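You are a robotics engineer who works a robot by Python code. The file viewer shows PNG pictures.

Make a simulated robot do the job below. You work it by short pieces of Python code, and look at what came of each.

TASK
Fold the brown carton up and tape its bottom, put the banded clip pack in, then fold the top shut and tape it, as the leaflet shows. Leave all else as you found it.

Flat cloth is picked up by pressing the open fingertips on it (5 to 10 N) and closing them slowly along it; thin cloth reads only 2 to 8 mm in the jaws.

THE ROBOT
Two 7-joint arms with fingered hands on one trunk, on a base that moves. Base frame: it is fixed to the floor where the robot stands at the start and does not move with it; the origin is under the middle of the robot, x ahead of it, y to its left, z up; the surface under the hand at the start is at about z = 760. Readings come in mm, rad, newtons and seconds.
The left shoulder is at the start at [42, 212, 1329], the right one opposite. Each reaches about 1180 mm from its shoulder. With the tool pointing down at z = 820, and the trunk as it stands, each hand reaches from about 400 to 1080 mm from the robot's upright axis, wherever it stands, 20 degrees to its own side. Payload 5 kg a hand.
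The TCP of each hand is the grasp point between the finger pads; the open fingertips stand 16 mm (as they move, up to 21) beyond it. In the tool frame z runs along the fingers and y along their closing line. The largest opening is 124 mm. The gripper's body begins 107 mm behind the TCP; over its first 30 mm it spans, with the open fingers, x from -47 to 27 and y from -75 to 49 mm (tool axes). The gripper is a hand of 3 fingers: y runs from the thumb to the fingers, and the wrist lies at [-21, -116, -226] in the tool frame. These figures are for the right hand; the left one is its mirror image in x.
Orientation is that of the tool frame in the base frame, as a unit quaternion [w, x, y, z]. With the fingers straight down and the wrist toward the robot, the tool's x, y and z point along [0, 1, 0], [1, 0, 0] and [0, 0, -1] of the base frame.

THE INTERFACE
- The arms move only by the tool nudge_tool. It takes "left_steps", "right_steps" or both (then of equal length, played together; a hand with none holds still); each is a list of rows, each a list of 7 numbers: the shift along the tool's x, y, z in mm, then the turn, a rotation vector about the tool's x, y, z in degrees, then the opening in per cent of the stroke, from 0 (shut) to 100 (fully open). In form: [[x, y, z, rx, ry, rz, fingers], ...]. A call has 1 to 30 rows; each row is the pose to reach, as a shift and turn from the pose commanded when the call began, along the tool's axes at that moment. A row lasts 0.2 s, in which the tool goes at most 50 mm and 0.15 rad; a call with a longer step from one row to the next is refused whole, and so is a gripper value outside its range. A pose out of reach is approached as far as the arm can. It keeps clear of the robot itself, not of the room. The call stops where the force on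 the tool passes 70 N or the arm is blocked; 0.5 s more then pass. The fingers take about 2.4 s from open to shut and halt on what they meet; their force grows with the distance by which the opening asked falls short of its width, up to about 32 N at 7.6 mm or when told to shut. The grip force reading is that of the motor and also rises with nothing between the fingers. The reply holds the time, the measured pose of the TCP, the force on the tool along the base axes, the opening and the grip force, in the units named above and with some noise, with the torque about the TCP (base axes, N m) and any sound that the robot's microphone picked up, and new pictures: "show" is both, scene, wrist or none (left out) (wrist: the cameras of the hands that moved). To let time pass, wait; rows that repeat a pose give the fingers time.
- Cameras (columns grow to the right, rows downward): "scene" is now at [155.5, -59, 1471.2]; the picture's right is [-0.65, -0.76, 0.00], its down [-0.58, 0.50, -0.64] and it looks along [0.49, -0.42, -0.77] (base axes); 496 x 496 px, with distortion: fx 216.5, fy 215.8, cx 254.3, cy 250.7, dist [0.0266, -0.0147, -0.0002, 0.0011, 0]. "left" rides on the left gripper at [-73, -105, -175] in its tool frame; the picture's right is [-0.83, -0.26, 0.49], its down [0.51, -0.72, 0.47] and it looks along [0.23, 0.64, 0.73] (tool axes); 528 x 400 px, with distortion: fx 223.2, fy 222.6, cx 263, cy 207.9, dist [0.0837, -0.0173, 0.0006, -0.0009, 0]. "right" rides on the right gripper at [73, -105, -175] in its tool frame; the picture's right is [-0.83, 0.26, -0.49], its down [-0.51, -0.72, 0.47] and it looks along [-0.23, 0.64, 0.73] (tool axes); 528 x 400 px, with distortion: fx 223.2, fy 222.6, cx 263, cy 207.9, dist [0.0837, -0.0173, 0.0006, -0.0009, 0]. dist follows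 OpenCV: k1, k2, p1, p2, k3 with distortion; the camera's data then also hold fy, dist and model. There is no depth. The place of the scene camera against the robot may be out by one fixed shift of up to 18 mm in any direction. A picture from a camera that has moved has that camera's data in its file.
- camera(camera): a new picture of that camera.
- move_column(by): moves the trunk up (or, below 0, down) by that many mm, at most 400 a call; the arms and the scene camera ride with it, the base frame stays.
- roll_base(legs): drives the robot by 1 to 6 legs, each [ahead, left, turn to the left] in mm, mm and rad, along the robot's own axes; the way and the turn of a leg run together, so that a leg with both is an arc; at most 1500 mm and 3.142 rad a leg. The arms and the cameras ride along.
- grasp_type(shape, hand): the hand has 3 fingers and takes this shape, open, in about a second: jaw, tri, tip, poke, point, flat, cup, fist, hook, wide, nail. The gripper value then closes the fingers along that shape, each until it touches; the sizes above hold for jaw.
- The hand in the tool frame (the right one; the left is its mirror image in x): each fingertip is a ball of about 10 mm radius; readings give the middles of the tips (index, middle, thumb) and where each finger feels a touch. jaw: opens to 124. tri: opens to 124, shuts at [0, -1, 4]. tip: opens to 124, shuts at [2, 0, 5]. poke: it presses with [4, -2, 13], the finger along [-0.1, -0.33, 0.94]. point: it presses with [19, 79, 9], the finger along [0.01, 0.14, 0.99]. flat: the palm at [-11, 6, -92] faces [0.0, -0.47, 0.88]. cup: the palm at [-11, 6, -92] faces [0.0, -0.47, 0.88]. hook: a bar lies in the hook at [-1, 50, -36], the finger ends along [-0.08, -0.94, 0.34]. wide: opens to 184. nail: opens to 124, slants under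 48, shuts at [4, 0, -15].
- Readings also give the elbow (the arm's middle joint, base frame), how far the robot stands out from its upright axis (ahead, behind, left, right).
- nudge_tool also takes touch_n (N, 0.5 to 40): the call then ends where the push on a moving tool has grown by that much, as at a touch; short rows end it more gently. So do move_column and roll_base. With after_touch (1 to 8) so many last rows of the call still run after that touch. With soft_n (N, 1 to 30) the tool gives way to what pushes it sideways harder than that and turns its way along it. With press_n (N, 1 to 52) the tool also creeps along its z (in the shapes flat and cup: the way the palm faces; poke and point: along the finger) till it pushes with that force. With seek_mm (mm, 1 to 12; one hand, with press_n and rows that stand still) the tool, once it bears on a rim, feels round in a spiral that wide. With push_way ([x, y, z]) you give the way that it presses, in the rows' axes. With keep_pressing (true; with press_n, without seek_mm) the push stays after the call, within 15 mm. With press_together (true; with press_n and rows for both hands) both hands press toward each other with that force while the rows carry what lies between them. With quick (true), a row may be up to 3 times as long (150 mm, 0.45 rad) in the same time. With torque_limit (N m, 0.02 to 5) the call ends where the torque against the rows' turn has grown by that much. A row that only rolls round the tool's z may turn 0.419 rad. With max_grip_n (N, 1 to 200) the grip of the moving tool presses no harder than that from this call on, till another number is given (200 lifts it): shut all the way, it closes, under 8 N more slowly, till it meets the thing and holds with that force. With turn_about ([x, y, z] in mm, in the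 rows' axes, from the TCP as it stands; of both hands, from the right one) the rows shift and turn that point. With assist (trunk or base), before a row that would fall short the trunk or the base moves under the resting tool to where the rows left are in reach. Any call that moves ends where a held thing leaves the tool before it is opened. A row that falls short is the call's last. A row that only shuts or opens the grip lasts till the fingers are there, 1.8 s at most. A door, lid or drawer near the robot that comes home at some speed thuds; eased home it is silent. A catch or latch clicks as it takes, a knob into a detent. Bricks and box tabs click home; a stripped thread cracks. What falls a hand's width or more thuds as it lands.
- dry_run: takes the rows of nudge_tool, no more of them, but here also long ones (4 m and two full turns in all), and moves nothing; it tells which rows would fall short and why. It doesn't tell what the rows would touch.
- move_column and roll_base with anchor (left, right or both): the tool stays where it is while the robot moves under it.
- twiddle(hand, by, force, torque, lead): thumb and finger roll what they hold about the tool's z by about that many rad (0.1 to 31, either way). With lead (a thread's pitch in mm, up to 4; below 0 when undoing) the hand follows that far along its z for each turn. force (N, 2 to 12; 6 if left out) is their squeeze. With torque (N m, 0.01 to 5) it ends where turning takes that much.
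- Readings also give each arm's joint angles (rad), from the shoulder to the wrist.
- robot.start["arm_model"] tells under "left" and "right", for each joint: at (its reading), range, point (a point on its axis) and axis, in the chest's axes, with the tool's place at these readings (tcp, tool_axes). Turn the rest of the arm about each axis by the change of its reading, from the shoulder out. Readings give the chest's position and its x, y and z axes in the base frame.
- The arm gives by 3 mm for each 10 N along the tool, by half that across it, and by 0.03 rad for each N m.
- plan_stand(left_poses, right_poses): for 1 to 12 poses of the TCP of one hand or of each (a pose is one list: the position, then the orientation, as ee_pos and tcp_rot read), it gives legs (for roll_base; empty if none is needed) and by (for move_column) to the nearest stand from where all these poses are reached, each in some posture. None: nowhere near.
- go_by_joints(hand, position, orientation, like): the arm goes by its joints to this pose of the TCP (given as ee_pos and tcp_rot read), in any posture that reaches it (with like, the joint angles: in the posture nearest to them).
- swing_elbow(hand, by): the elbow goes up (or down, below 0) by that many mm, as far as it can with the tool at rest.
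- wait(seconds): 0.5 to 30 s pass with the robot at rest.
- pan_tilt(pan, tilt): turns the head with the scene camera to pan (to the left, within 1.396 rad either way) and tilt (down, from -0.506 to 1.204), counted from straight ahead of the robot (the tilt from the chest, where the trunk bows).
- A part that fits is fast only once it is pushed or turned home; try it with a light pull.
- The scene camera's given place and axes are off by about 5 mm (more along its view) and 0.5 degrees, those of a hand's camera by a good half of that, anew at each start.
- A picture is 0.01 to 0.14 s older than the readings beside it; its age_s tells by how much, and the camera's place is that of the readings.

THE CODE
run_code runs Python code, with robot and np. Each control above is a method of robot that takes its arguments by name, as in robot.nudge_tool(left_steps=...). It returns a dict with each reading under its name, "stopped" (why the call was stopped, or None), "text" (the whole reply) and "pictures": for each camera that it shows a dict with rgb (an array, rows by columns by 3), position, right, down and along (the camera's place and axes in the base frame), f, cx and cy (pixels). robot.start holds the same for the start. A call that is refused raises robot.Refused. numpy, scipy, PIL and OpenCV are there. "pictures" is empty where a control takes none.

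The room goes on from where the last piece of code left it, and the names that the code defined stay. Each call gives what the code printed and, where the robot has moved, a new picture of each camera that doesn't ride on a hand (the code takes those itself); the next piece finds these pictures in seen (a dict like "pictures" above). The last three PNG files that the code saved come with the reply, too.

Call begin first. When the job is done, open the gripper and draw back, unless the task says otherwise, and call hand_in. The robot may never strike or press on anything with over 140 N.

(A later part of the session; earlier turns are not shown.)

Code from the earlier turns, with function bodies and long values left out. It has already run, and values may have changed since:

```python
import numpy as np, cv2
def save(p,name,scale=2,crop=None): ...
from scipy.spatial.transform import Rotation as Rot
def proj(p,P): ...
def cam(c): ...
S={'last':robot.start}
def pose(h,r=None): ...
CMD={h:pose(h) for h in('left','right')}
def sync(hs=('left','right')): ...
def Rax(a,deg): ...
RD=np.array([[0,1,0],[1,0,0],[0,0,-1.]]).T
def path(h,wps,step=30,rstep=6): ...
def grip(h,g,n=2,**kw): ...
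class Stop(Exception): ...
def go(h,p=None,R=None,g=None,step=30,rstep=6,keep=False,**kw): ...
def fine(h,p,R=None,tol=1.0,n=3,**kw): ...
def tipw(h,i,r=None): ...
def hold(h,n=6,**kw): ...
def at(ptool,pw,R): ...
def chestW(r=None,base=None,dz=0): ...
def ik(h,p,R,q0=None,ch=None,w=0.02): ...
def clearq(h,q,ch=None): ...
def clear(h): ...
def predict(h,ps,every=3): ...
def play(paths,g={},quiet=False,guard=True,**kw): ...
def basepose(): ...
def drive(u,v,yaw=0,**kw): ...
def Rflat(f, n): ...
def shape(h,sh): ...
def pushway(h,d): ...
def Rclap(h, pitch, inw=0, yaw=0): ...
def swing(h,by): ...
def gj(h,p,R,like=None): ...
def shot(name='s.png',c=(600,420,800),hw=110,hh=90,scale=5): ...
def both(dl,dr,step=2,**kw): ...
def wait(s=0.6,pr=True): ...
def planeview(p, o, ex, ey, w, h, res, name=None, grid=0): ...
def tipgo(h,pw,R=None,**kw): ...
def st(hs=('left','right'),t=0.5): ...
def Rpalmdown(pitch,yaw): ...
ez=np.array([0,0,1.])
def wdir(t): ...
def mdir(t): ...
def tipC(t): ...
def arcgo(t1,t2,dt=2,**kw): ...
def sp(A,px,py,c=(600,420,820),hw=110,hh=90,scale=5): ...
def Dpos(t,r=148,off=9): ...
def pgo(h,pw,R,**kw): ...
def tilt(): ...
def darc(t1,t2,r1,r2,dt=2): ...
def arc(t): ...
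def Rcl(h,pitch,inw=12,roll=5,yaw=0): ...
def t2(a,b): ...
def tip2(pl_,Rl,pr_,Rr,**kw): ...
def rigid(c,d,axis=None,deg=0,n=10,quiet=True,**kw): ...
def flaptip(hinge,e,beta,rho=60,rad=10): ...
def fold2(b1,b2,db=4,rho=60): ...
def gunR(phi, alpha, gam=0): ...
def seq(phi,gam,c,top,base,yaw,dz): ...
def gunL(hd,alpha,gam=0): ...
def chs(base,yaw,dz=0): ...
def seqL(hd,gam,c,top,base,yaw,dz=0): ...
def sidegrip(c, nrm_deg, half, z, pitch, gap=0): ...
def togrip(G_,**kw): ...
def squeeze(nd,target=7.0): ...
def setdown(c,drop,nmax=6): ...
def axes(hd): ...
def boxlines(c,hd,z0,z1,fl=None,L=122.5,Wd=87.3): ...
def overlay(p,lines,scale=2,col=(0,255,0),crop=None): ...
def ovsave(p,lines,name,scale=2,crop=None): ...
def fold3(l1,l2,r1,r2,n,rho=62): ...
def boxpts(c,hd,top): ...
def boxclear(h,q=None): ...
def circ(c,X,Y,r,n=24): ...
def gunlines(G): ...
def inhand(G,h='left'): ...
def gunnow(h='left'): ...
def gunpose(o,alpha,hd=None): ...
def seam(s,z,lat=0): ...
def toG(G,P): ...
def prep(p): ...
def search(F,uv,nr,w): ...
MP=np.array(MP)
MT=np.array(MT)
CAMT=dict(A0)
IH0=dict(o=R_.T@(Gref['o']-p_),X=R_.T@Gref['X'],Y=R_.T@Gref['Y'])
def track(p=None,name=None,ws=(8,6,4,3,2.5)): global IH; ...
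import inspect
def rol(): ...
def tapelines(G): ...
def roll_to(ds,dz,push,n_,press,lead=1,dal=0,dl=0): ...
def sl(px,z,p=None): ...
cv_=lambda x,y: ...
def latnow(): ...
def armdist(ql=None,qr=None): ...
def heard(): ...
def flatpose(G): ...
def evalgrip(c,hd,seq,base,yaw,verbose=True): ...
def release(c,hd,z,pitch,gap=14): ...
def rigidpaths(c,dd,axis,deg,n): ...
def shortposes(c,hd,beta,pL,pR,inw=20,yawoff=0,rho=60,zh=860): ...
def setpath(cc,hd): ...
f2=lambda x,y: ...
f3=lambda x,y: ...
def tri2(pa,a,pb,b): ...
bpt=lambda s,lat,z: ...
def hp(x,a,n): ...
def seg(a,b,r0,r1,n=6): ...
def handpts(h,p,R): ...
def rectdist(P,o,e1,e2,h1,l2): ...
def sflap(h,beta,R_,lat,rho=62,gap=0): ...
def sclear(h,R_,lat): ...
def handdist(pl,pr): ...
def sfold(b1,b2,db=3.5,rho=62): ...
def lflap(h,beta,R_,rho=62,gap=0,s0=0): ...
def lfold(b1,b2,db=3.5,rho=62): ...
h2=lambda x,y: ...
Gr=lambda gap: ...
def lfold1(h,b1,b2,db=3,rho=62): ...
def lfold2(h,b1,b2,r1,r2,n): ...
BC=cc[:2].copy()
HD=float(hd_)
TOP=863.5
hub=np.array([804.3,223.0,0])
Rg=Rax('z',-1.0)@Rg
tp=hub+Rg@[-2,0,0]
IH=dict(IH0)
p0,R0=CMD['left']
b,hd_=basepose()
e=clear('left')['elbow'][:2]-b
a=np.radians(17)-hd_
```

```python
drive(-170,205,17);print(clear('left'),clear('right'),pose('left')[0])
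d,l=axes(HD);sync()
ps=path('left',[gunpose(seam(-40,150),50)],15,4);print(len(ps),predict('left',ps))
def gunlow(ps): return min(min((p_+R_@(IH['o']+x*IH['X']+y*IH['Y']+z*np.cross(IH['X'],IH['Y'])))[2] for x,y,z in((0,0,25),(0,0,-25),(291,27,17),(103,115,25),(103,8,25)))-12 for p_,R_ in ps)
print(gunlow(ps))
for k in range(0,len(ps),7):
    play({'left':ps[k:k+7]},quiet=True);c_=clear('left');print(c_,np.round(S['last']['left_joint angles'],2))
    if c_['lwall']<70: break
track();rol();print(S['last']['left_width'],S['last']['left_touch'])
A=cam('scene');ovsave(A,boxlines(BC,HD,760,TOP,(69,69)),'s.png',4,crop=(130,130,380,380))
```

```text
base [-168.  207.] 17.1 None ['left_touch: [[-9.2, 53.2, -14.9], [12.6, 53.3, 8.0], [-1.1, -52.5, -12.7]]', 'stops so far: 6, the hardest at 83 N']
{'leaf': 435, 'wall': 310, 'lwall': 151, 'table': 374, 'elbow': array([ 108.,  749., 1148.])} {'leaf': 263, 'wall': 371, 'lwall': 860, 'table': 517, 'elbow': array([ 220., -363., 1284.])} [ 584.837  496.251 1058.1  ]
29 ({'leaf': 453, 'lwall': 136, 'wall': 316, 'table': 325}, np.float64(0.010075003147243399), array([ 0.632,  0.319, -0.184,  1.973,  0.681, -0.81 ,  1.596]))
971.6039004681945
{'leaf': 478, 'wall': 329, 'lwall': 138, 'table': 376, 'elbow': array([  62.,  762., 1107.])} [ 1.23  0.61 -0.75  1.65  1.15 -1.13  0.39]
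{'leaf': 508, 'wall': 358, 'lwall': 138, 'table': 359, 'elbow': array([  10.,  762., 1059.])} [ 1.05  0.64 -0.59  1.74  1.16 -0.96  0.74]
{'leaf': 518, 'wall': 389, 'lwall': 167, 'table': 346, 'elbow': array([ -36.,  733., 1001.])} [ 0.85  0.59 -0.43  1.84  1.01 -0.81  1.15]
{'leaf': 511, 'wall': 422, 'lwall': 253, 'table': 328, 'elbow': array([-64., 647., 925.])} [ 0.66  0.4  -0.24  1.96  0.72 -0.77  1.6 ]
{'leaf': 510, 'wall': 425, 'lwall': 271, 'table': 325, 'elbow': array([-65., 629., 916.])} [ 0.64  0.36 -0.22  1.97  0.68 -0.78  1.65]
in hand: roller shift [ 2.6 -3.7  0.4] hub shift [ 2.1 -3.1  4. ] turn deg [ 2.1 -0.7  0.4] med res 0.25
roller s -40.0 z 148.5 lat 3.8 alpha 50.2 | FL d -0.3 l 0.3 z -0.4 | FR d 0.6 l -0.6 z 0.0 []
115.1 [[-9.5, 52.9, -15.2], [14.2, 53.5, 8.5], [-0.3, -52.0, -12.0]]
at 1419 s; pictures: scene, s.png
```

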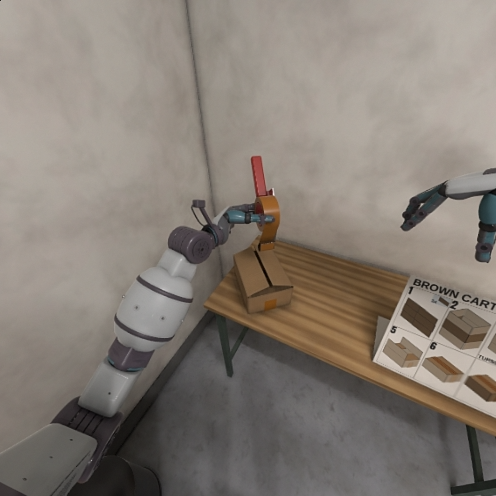

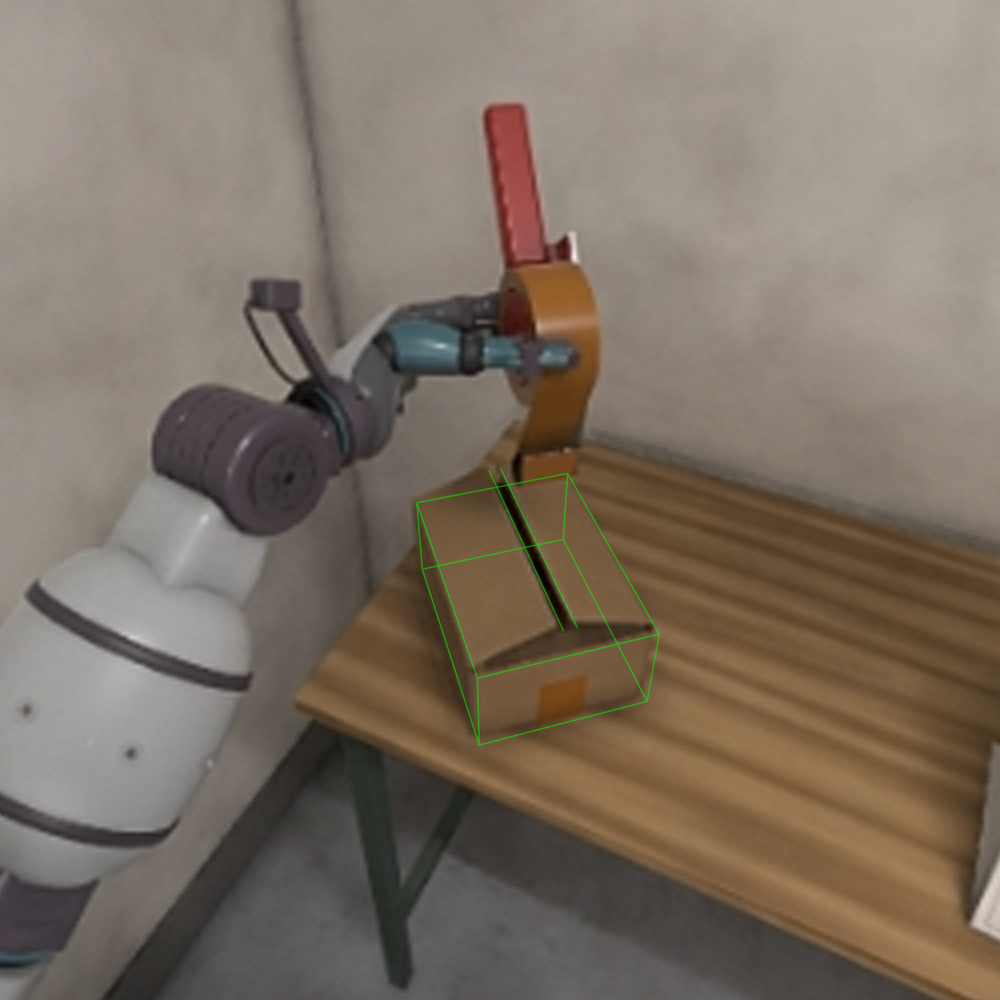

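```python
sync(['left'])
play({'left':path('left',[gunpose(seam(-150,85),70),gunpose(seam(-162,0),85)],20,5)},quiet=True);track();rol();print(clear('left'),boxclear('left'))
RH=Rax('z',HD+77)@RD;sync(['right'])
ps=path('right',[([650,300,1110],Rax('z',98)@RD),(seam(28,110),RH)],30,6);w=predict('right',ps);print(w,armdist(None,w[2]))
play({'right':ps},{'right':52})
B=cam('right');ovsave(B,boxlines(BC,HD,760,TOP,(69,69))+gunlines(gunnow()),'r0.png',2)
go('right',seam(28,45),RH,g=50,quiet=True)
r=hold('right',12,press_n=20,keep_pressing=True);st(['right']);print(clear('right'),armdist())
B=cam('right');_=planeview(B,seam(-160,0,110),d,-l,300,220,0.3,'r.png',grid=10)
```

```text
in hand: roller shift [ 1.8 -2.3 -0.6] hub shift [ 1.6 -2.2  3.9] turn deg [ 2.  -1.3  0.1] med res 0.23
roller s -163.7 z -1.5 lat 1.1 alpha 85.2 | FL d -0.2 l 0.0 z 1.0 | FR d -0.4 l 0.6 z 0.4 []
{'leaf': 398, 'wall': 566, 'lwall': 319, 'table': 999, 'elbow': array([-251.,  581.,  880.])} 102
({'leaf': 153, 'lwall': 398, 'wall': 193, 'table': 289}, np.float64(0.00985708954831309), array([ 1.534,  0.155, -1.118,  0.888,  1.654, -1.386, -1.185])) 245
R p [592.4 533.1 973.1] y [-0.49  0.87 -0.  ] z [ 0. -0. -1.] F [ 0.1  0.8 -0.9] T [-0.03 -0.02  0.01] w 64.3 g 0.0 q [ 1.52  0.15 -1.1   0.89  1.64 -1.39 -1.18]
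  >> left_touch: [[-9.0, 50.3, -14.2], [13.4, 52.1, 8.4], [0.2, -54.2, -11.9]]
R p [591.2 536.1 879.3] y [-0.49  0.87  0.01] z [ 0.    0.01 -1.  ] F [-0.9 -0.6 21.7] T [-0.22  0.08 -0.03] w 61.4 g 0.0 q [ 1.45  0.09 -1.11  0.74  1.61 -1.32 -1.32]
  >> left_touch: [[-9.2, 51.8, -13.2], [13.7, 51.1, 8.4], [0.0, -54.1, -13.5]] | right_touch: [[12.4, 42.4, 16.1], [-9.1, 40.4, 16.1], [5.0, -47.5, 15.4]]
  right tip [583.7 580.1 875.1] F [-0.8  0.5 21. ] [[12.4, 42.2, 16.8], [-9.1, 39.8, 16.1], [4.6, -47.4, 15.9]]
{'leaf': 185, 'wall': 210, 'lwall': 396, 'table': 195, 'elbow': array([ 357.,  132., 1148.])} 196
at 1432 s; pictures: scene, r0.png, r.png
```

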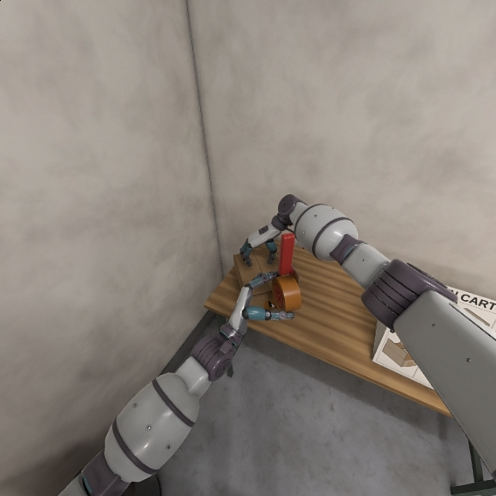

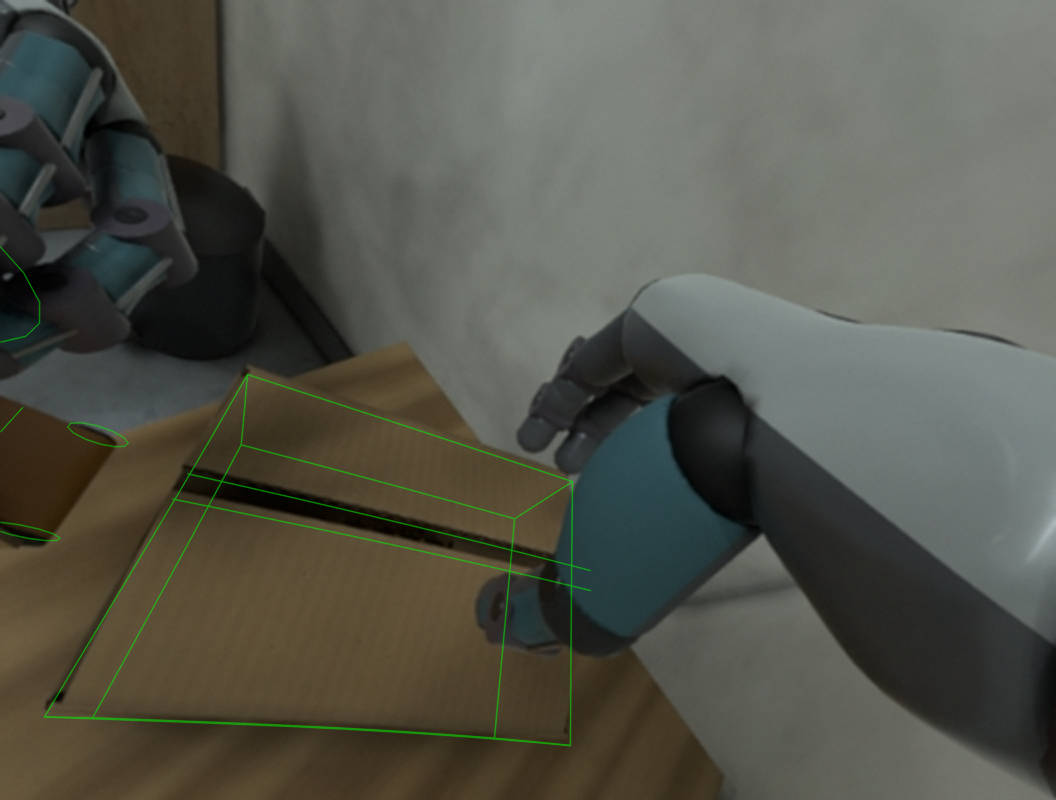

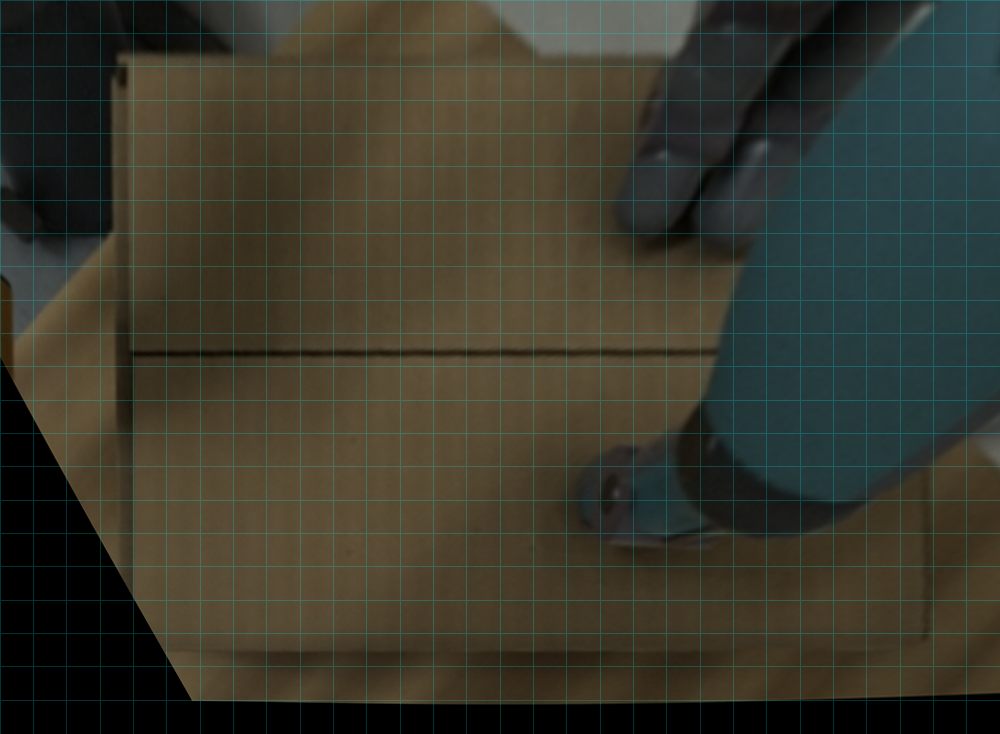

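```python
BC=seam(-2,0,4.1)[:2];HD=HD+0.15;d,l=axes(HD)
sync(['left']);track()
go('left',*gunpose(seam(-152,-50,1.5),85),step=15,quiet=True)
fine('left',*gunpose(seam(-146,-50,1.5),85));track();rol();print(clear('left'))
go('left',*gunpose(seam(-126,-50,1.5),85),step=2,touch_n=2.5,quiet=True);wait(0.5,False);rol()
roll_to(0,20,(1,0),8,5,lead=4)
p=track();rol();save(p,'l.png',5,crop=(100,240,260,360))
roll_to(0,25,(1,0),9,5,dl=1.5-latnow())
track();rol()
B=cam('right');_=planeview(B,seam(-160,0,110),d,-l,300,220,0.3,'r.png',grid=10)
```

```text
in hand: roller shift [ 1.7 -1.9 -1.5] hub shift [ 1.4 -1.6  3.5] turn deg [ 1.7 -1.8  0.2] med res 0.24
L p [411.9 393.4 924.1] y [0.7  0.63 0.34] z [ 0.66 -0.75  0.03] F [ 0.3  0.2 -4.3] T [0.03 0.04 0.01] w 112.8 g 32.0 q [ 0.23  0.41 -0.47  1.85  0.36  0.21  1.28]
  >> left_touch: [[-8.9, 51.6, -15.3], [13.8, 51.6, 7.7], [-0.9, -53.6, -13.5]] | right_touch: [[14.6, 43.8, 16.0], -, [4.6, -47.3, 15.6]]
in hand: roller shift [ 1.2 -0.8 -0.1] hub shift [ 1.5 -1.5  3.3] turn deg [ 1.5 -1.  -0.3] med res 0.24
roller s -146.7 z -50.7 lat 1.5 alpha 84.4 | FL d 0.3 l -0.1 z -0.1 | FR d -1.4 l 1.3 z 22.0 []
{'leaf': 397, 'wall': 558, 'lwall': 310, 'table': 999, 'elbow': array([-244.,  590.,  883.])}
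roller s -132.6 z -50.2 lat -0.1 alpha 84.1 | FL d -2.0 l -0.6 z -0.1 | FR d -0.5 l 1.7 z 19.9 []
roller s -131.8 z -30.6 lat 0.4 alpha 83.8 | FL d -3.4 l -0.7 z -0.2 | FR d -0.8 l 1.8 z 18.1 ['heard: rip']
in hand: roller shift [ 0.1  0.  -1.3] hub shift [ 0.7 -1.3  3.9] turn deg [ 1.8 -1.8 -0.7] med res 0.25
roller s -132.8 z -31.7 lat 1.6 alpha 83.5 | FL d -3.4 l -0.7 z -0.2 | FR d -0.8 l 1.8 z 18.1 ['heard: rip']
roller s -132.1 z -6.9 lat 3.0 alpha 83.5 | FL d -5.7 l 0.1 z -0.1 | FR d -0.2 l 0.6 z 20.5 ['heard: rip']
in hand: roller shift [-0.1  0.2 -1.5] hub shift [ 0.5 -0.9  3.7] turn deg [ 1.9 -1.7 -0.6] med res 0.2
roller s -132.3 z -7.0 lat 3.2 alpha 83.6 | FL d -5.7 l 0.1 z -0.1 | FR d -0.2 l 0.6 z 20.5 ['heard: rip']
at 1444 s; pictures: scene, l.png, r.png
```

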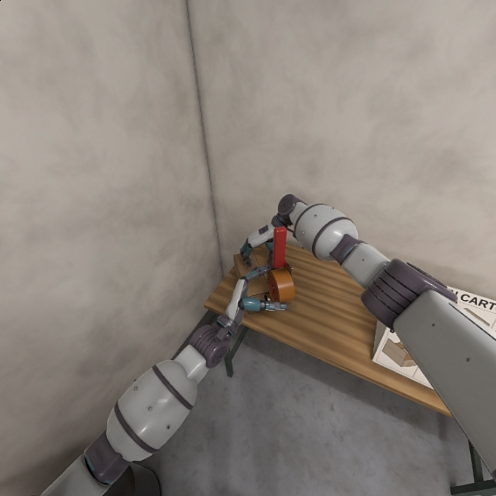

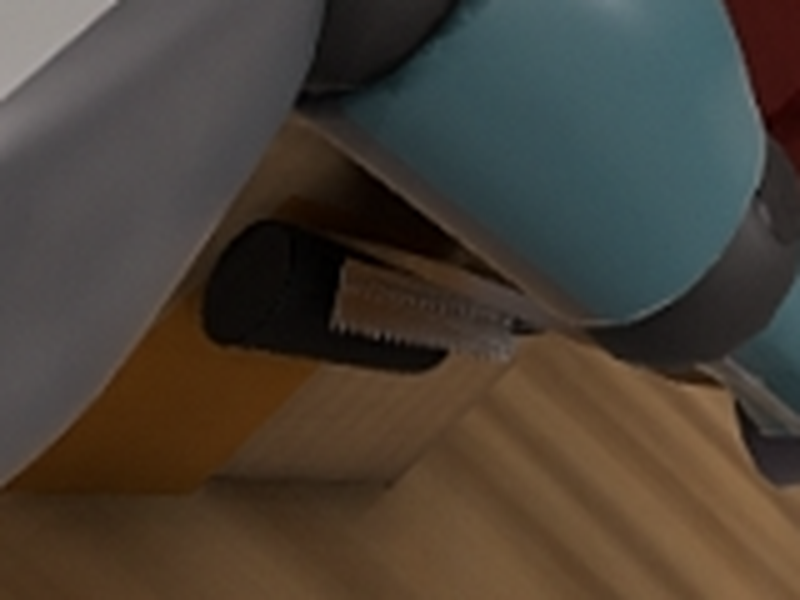

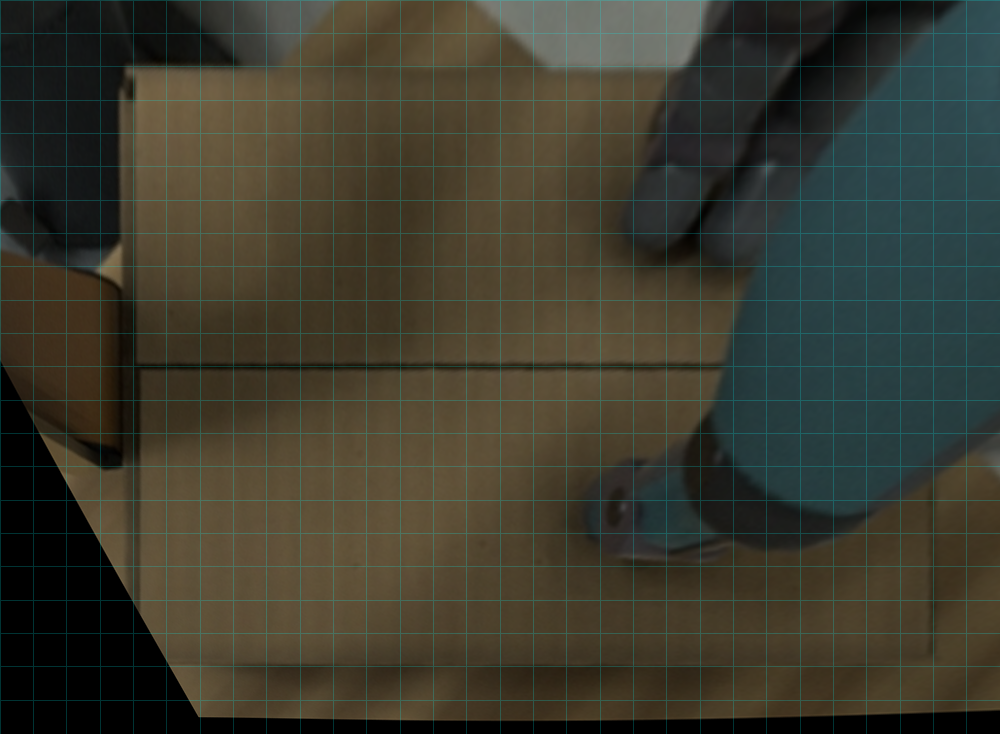

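```python
roll_to(1.5,9,(1,-0.3),3,4,lead=0)
roll_to(5,6,(1,-1),3,3,lead=0)
roll_to(8,4,(0.4,-1),4,3,lead=0)
track();rol()
roll_to(10,0.5,(0,-1),4,6,lead=1,dl=(3-latnow())/2)
roll_to(-70-(gunnow()['o']-np.r_[BC,TOP])@d,0,(0,-1),9,7,lead=1,dl=3-latnow())
track();rol();print(armdist())
B=cam('right');save(B,'r.png',2)
A=shot('s.png',c=(540,490,900),hw=70,hh=70,scale=6)
```

```text
roller s -129.7 z 5.9 lat 3.5 alpha 84.2 | FL d -2.6 l -0.1 z 5.1 | FR d 0.9 l 0.5 z 20.2 ['heard: rip']
roller s -124.4 z 10.1 lat 2.3 alpha 84.5 | FL d -1.3 l -0.2 z 3.0 | FR d 0.6 l 1.3 z 20.1 []
roller s -115.5 z 13.9 lat 2.1 alpha 84.8 | FL d -0.9 l -0.4 z -0.4 | FR d -1.5 l -0.6 z 20.6 []
in hand: roller shift [ 1.3 -2.7 -3.6] hub shift [ 0.6 -2.   3.2] turn deg [ 2.2 -2.4  0.4] med res 0.23
roller s -112.5 z 15.0 lat 4.1 alpha 85.9 | FL d -0.9 l -0.4 z -0.4 | FR d -1.5 l -0.6 z 20.6 []
roller s -102.0 z 11.3 lat 2.3 alpha 86.1 | FL d -0.3 l -0.1 z 5.2 | FR d -0.3 l -0.8 z 20.7 []
roller s -69.9 z 11.6 lat 4.4 alpha 86.1 | FL d -0.7 l 0.3 z 7.0 | FR d -1.1 l -0.2 z 20.1 ['heard: rip, rip']
in hand: roller shift [ 3.1 -2.   2. ] hub shift [ 2.9 -1.6  4.3] turn deg [ 1.3 -0.5  0.2] med res 0.23
roller s -70.6 z 13.6 lat -1.1 alpha 85.8 | FL d -0.7 l 0.3 z 7.0 | FR d -1.1 l -0.2 z 20.1 ['heard: rip, rip']
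146
at 1452 s; pictures: scene, r.png, s.png
```

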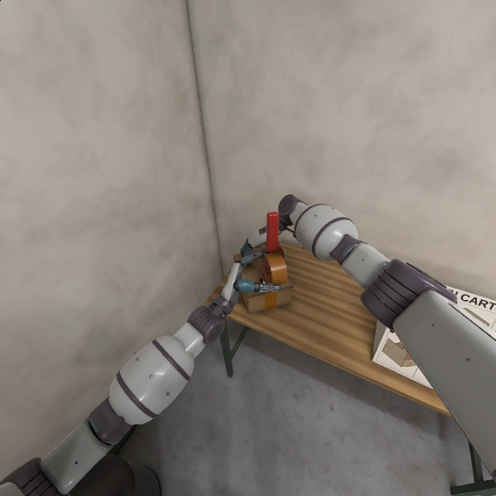

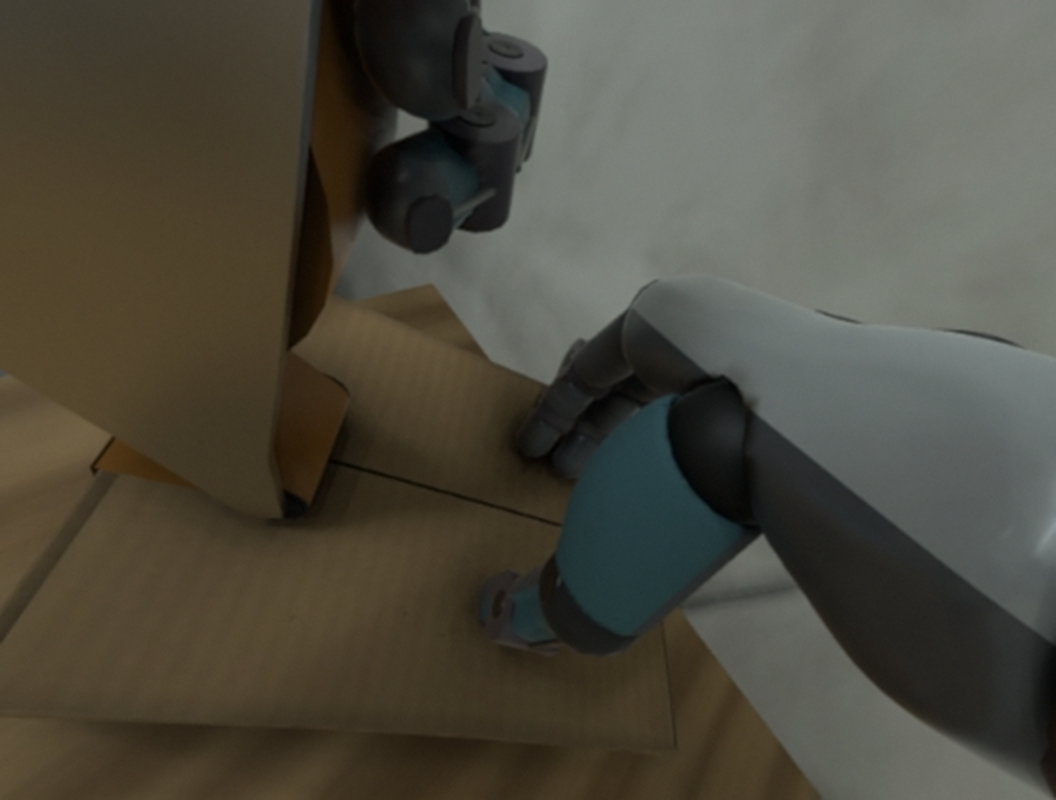

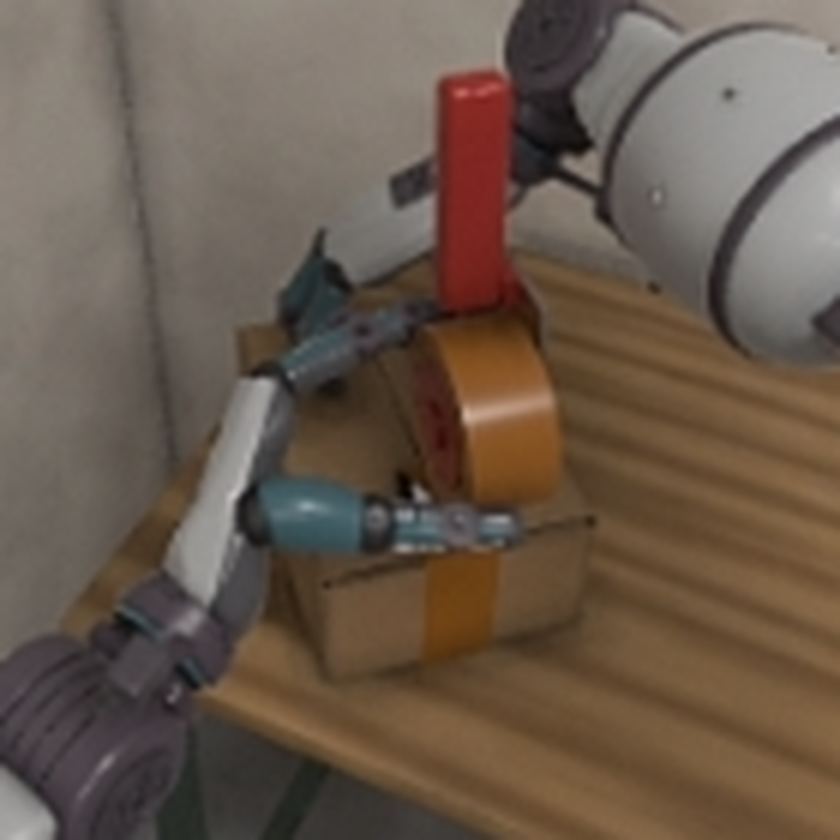

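```python
sync();hold('left',3,press_n=7,push_way=pushway('left',-ez),keep_pressing=True,quiet=True);rol()
sync(['right']);p0,R0=CMD['right']
try: go('right',p0+12*ez+2*d,step=4,quiet=True)
except Stop as e: pass
sync(['right'])
play({'right':path('right',[(p0+35*ez+12*d,R0),(seam(20,75,-190),Rax('z',HD+62)@RD)],20,5)},quiet=True);rol();print(clear('right'))
roll_to(55,0,(0,-1),11,7,lead=2,dal=-17,dl=1.5-latnow());track();rol()
B=cam('right');_=planeview(B,seam(-160,0,110),d,-l,300,220,0.4,'r0.png',grid=0)
roll_to(57,0,(0,-1),12,7,lead=2,dal=-17,dl=1.5-latnow());track();rol()
roll_to(57,0,(0,-1),12,7,lead=2,dal=-16,dl=1.5-latnow());track();rol()
B=cam('right');save(B,'r.png',3,crop=(0,0,330,270))
A=cam('scene');_=planeview(A,seam(-160,0,110),d,-l,320,220,0.4,'s.png',grid=20)
print(S['last']['left_width'],S['last']['left_touch'],clear('left'))
```

```text
roller s -70.3 z 13.5 lat -1.3 alpha 86.1 | FL d -0.4 l -0.1 z 6.7 | FR d -0.3 l 0.1 z 20.1 []
roller s -67.8 z 13.8 lat -1.9 alpha 86.2 | FL d 0.4 l -0.1 z 7.4 | FR d 0.5 l 0.5 z 0.9 []
{'leaf': 109, 'wall': 114, 'lwall': 547, 'table': 255, 'elbow': array([ 386.,   52., 1186.])}
roller s -14.9 z 9.4 lat 0.8 alpha 68.4 | FL d -0.0 l 0.7 z 12.4 | FR d -0.1 l 0.4 z 0.2 ['heard: rip']
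in hand: roller shift [ 9.6 -3.6  6. ] hub shift [ 4.8  3.5 -1.4] turn deg [-1.2  3.4  4.1] med res 0.24
roller s -11.1 z 15.0 lat -3.0 alpha 72.0 | FL d -0.0 l 0.7 z 12.4 | FR d -0.1 l 0.4 z 0.2 ['heard: rip']
roller s 45.6 z 12.2 lat 1.3 alpha 54.6 | FL d 0.1 l 0.1 z 9.3 | FR d 0.7 l -0.1 z 0.2 []
in hand: roller shift [ 16.1 -10.   16. ] hub shift [6. 3. 1.] turn deg [-1.9  7.4  7.7] med res 0.09
roller s 54.5 z 13.7 lat -8.8 alpha 58.0 | FL d 0.1 l 0.1 z 9.3 | FR d 0.7 l -0.1 z 0.2 []
roller s 107.6 z 8.0 lat 2.8 alpha 41.8 | FL d -1.3 l 0.1 z 6.6 | FR d -0.4 l 0.9 z -0.3 ['heard: snap, rip, rip']
in hand: roller shift [ 18.8 -15.3  22.5] hub shift [6.3 0.4 6.4] turn deg [-2.9  7.4  9.4] med res 0.14
roller s 112.8 z 5.5 lat -3.8 alpha 43.5 | FL d -1.3 l 0.1 z 6.6 | FR d -0.4 l 0.9 z -0.3 ['heard: snap, rip, rip']
115.1 [[-10.3, 51.5, -13.3], [12.4, 50.8, 8.5], [-1.9, -53.5, -11.1]] {'leaf': 602, 'wall': 325, 'lwall': 152, 'table': 176, 'elbow': array([ -25.,  748., 1023.])}
at 1467 s; pictures: scene, r0.png, r.png, s.png
```

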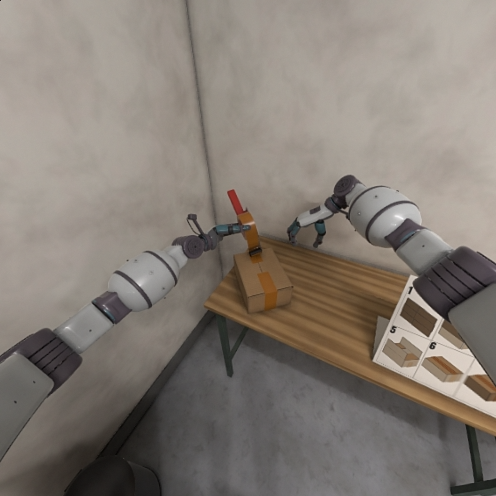

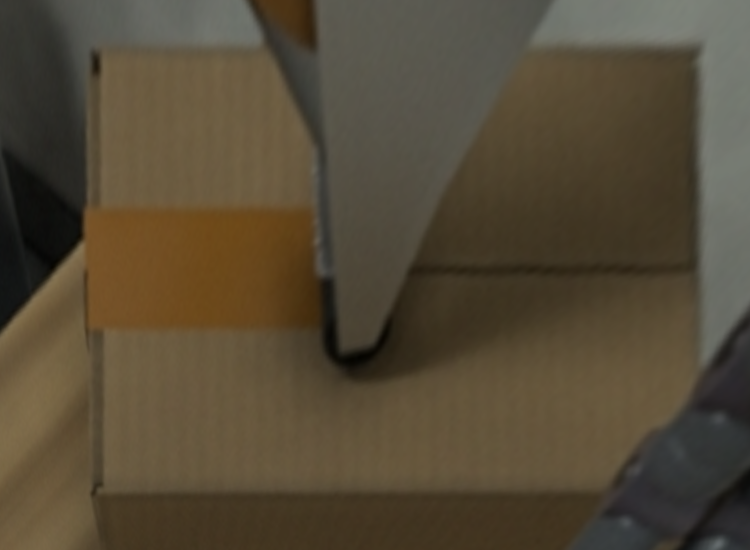

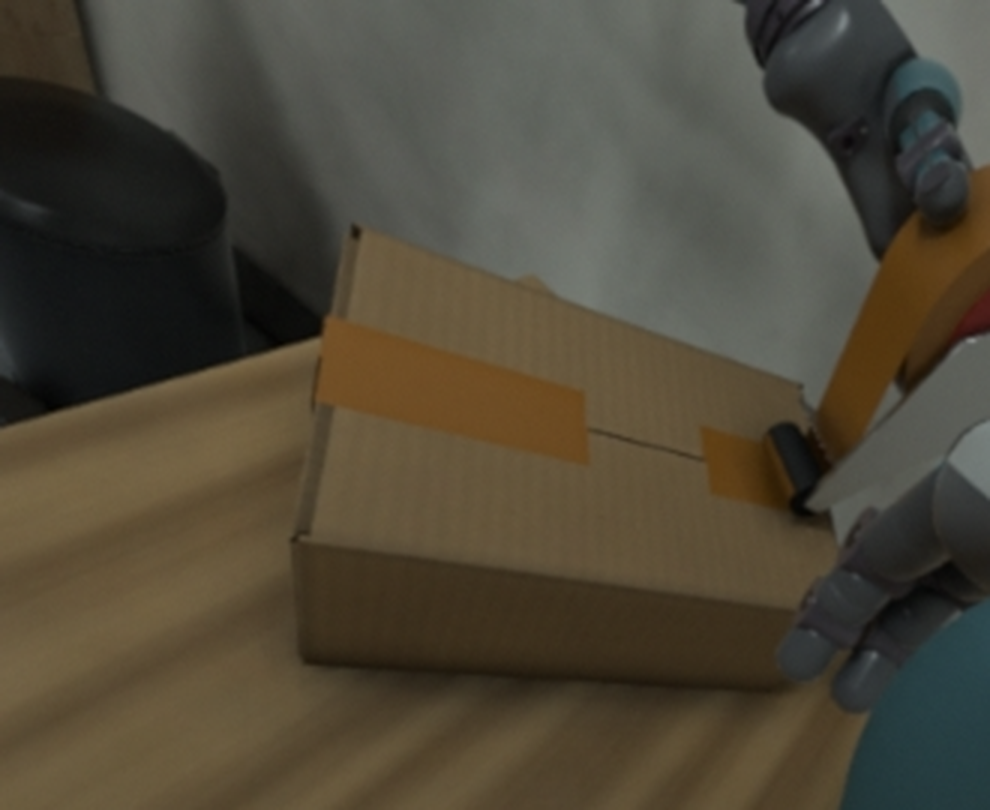

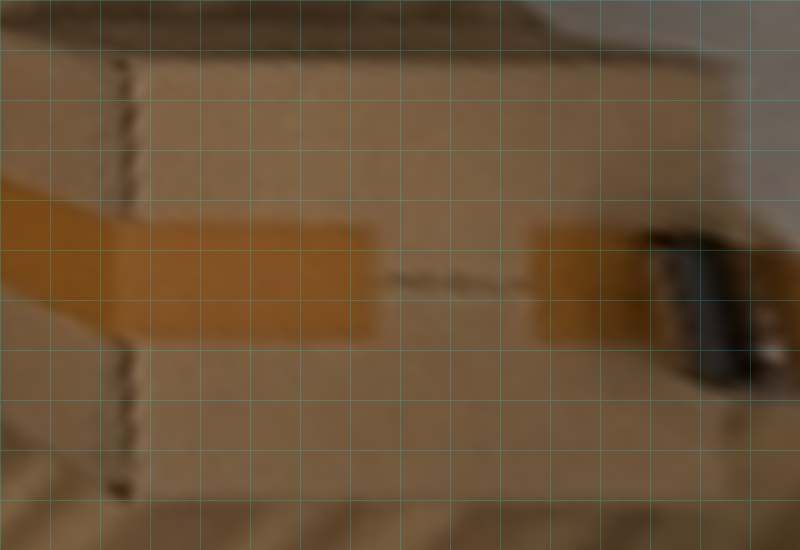

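```python
p=track(name='l.png',ws=(12,8,6,4,3,2.5));p=track(name='l.png');rol();r=wait(0.5,False);rol()
print(r['left_width'],r['left_grip_force'],r['left_touch'],r['left_fingertips'])
G=gunnow();Z=np.cross(G['X'],G['Y']);print('roller axis: along d',np.degrees(np.arcsin(Z@d)).round(1),'up',np.degrees(np.arcsin(Z[2])).round(1))
B=cam('right');ovsave(B,gunlines(G)+boxlines(BC,HD,760,TOP,(90,90)),'r.png',4,crop=(180,0,420,230))
A=cam('scene');ovsave(A,gunlines(G),'s.png',7,crop=(190,180,310,320))
```

```text
in hand: roller shift [ 19.9 -15.9  23.2] hub shift [6.4 0.6 6. ] turn deg [-2.6  8.2 10. ] med res 0.09
in hand: roller shift [ 18.7 -15.4  23.6] hub shift [6.2 0.2 7.1] turn deg [-3.1  7.4  9.4] med res 0.15
roller s 112.8 z 5.4 lat -4.8 alpha 43.5 | FL d -1.3 l 0.1 z 6.6 | FR d -0.4 l 0.9 z -0.3 ['heard: snap, rip, rip']
roller s 113.0 z 5.3 lat -4.5 alpha 43.6 | FL d -1.0 l 0.4 z 6.8 | FR d 0.5 l 0.5 z 0.9 []
115.1 32.4 [[-11.1, 51.8, -12.8], [11.6, 50.3, 7.6], [-0.9, -53.1, -11.1]] [[-7.8, 61.9, 6.0], [15.1, 59.7, 8.3], [-1.5, -64.0, 4.5]]
roller axis: along d 3.9 up 9.5
at 1468 s; pictures: scene, l.png, r.png, s.png
```

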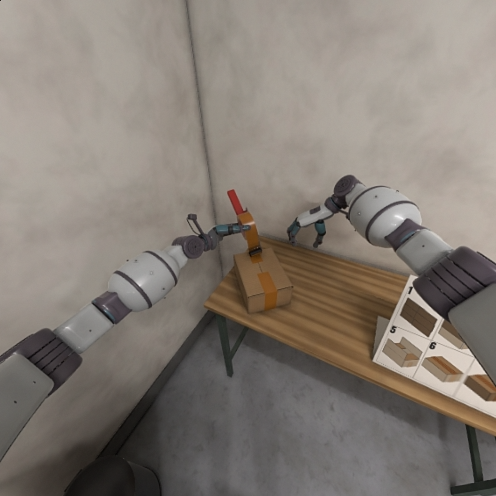

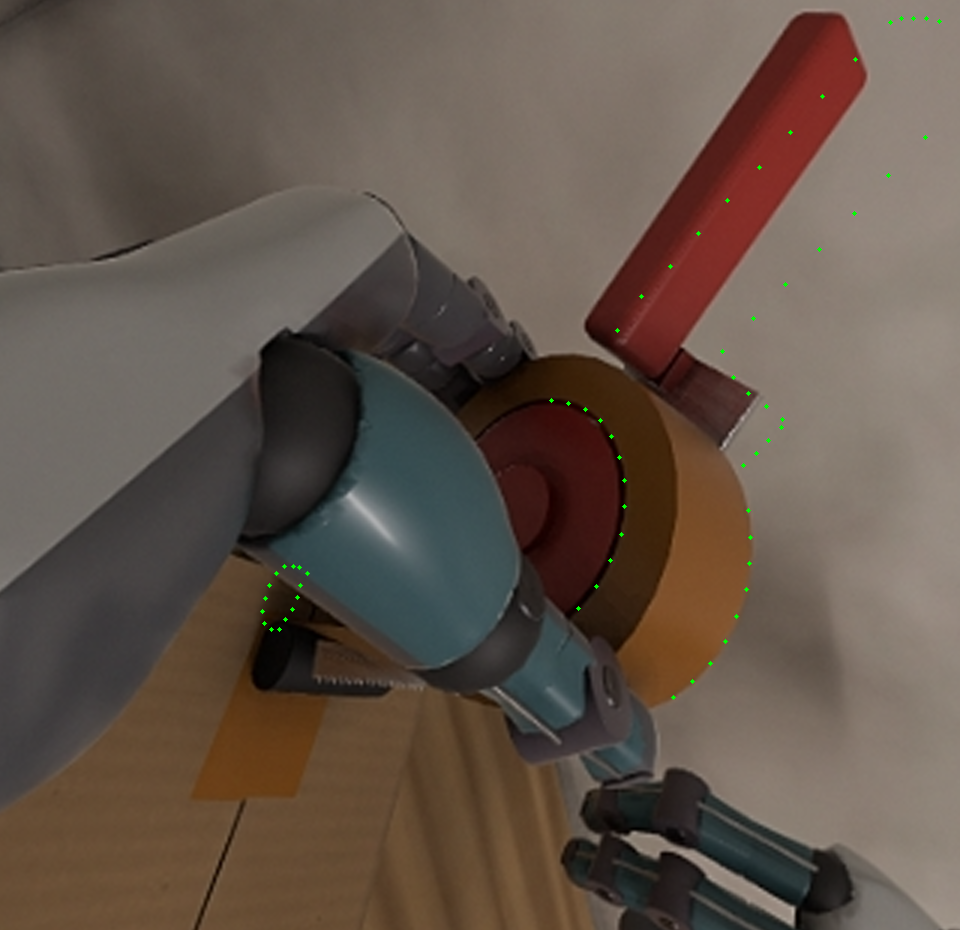

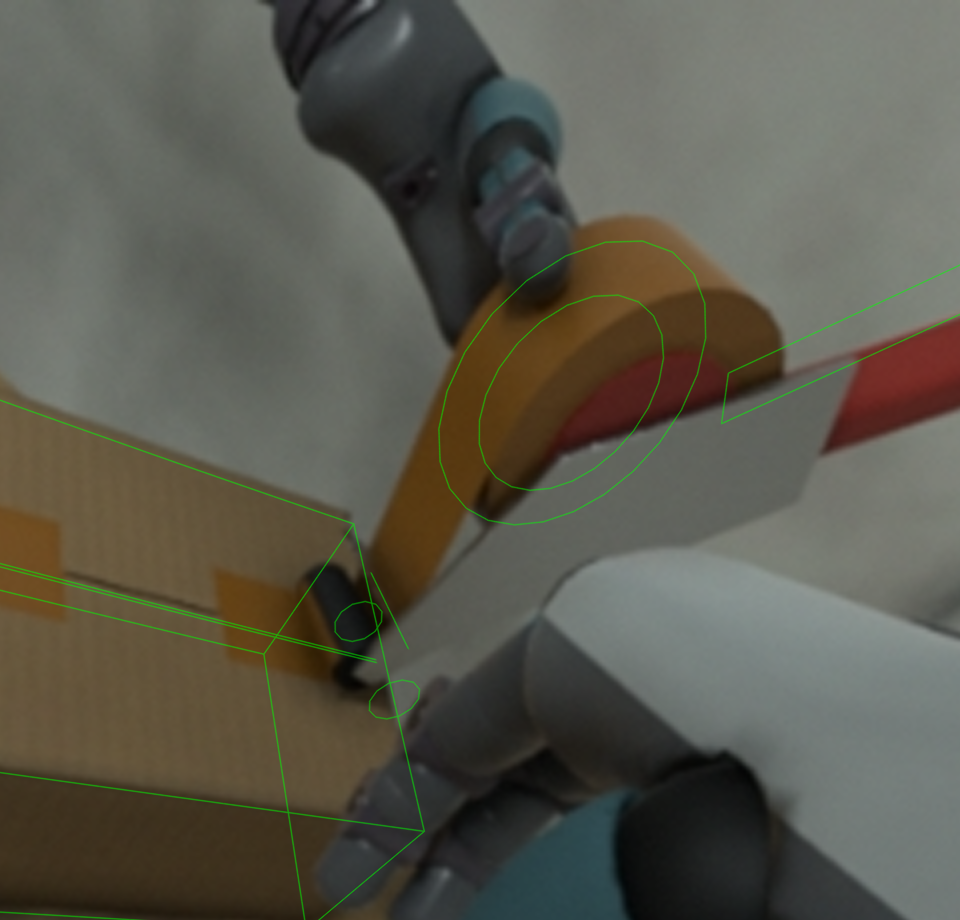

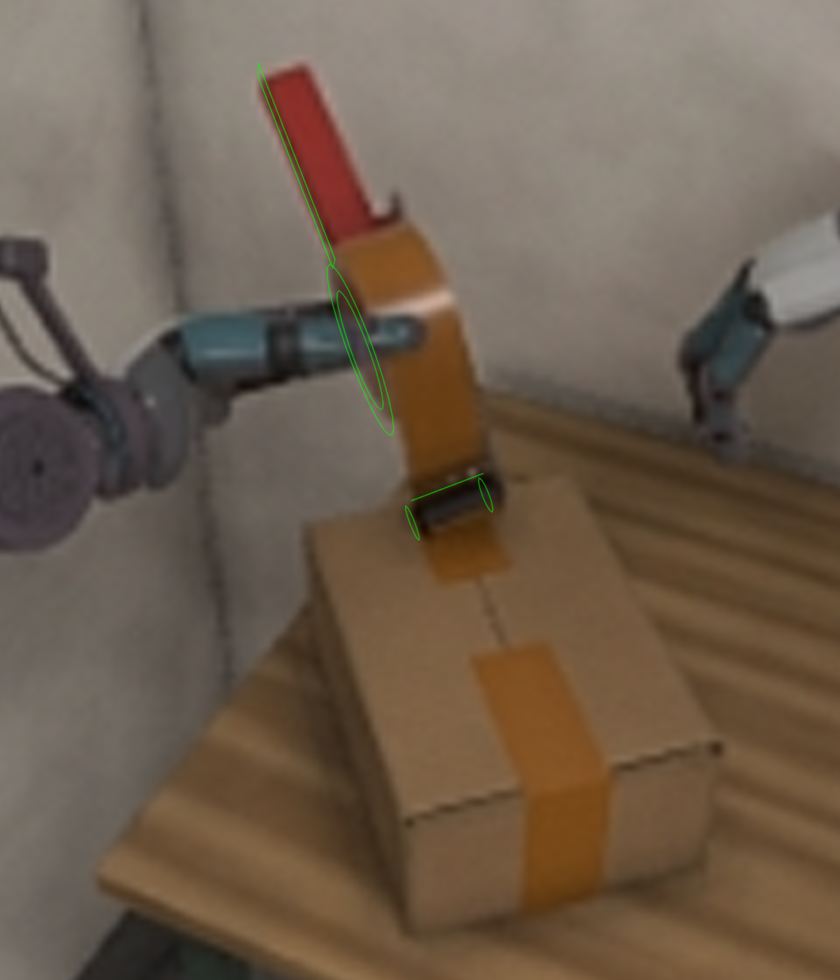

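```python
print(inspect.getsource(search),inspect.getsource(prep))
import io,contextlib
def trackscore(p,ih):
    F=prep(p);M=np.stack([ih['X'],ih['Y'],np.cross(ih['X'],ih['Y'])],1)
    uv=proj(CAMT,ih['o']+MP@M.T);t=proj(CAMT,ih['o']+(MP+MT)@M.T)-uv;t/=np.linalg.norm(t,axis=1)[:,None];nr=t@[[0,1],[-1,0]]
    o_,s_=search(F,uv,nr,2.5);return float((np.clip(s_/0.04,0,1)*np.exp(-o_**2/0.8)).mean())
def perturb(ih,rv,sh=(0,0,0)):
    M=np.stack([ih['X'],ih['Y'],np.cross(ih['X'],ih['Y'])],1);cg=np.array([103.6,61.7,0]);c0=ih['o']+M@cg+M@np.array(sh,float)
    M2=M@Rot.from_rotvec(np.radians(rv)).as_matrix();return dict(o=c0-M2@cg,X=M2[:,0],Y=M2[:,1])
def retrack(p=None,name=None,base=None,rx=(-5,0,5),ry=(-3,2,7,12),rz=(-8,-4,0,4)):
    global IH
    p=p or cam('left');best=None;base=base or IH0
    for a in rx:
        for b in ry:
            for c_ in rz:
                IH=perturb(base,(a,b,c_),(3,-1,4) if base is IH0 else (0,0,0))
                with contextlib.redirect_stdout(io.StringIO()): track(p)
                s=trackscore(p,IH)
                if best is None or s>best[0]: best=(s,dict(IH))
    IH=best[1];track(p,name,ws=(3,2.5));print('score',round(trackscore(p,IH),2));return p
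print('old score',trackscore(p,IH))
retrack(p,'l.png');rol()
G=gunnow();Z=np.cross(G['X'],G['Y']);print('roller axis: along d',np.degrees(np.arcsin(Z@d)).round(1),'up',np.degrees(np.arcsin(Z[2])).round(1))
ovsave(B,gunlines(G)+boxlines(BC,HD,760,TOP,(90,90)),'r.png',4,crop=(180,0,420,230))
```

```text
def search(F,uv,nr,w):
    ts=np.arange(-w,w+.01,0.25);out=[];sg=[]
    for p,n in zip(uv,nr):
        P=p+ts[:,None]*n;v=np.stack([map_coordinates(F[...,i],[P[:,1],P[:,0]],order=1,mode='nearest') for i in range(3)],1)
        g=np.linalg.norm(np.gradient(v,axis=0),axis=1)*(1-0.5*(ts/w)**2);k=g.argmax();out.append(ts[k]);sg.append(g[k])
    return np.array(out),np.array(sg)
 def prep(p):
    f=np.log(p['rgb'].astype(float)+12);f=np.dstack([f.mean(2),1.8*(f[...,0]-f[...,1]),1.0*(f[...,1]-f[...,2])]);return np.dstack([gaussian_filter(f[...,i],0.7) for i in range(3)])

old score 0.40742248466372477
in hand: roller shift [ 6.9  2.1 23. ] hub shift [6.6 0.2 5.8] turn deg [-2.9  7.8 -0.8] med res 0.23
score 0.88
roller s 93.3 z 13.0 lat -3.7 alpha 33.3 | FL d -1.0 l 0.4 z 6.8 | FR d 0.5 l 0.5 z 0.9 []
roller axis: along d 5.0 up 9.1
at 1468 s; pictures: l.png, r.png
```

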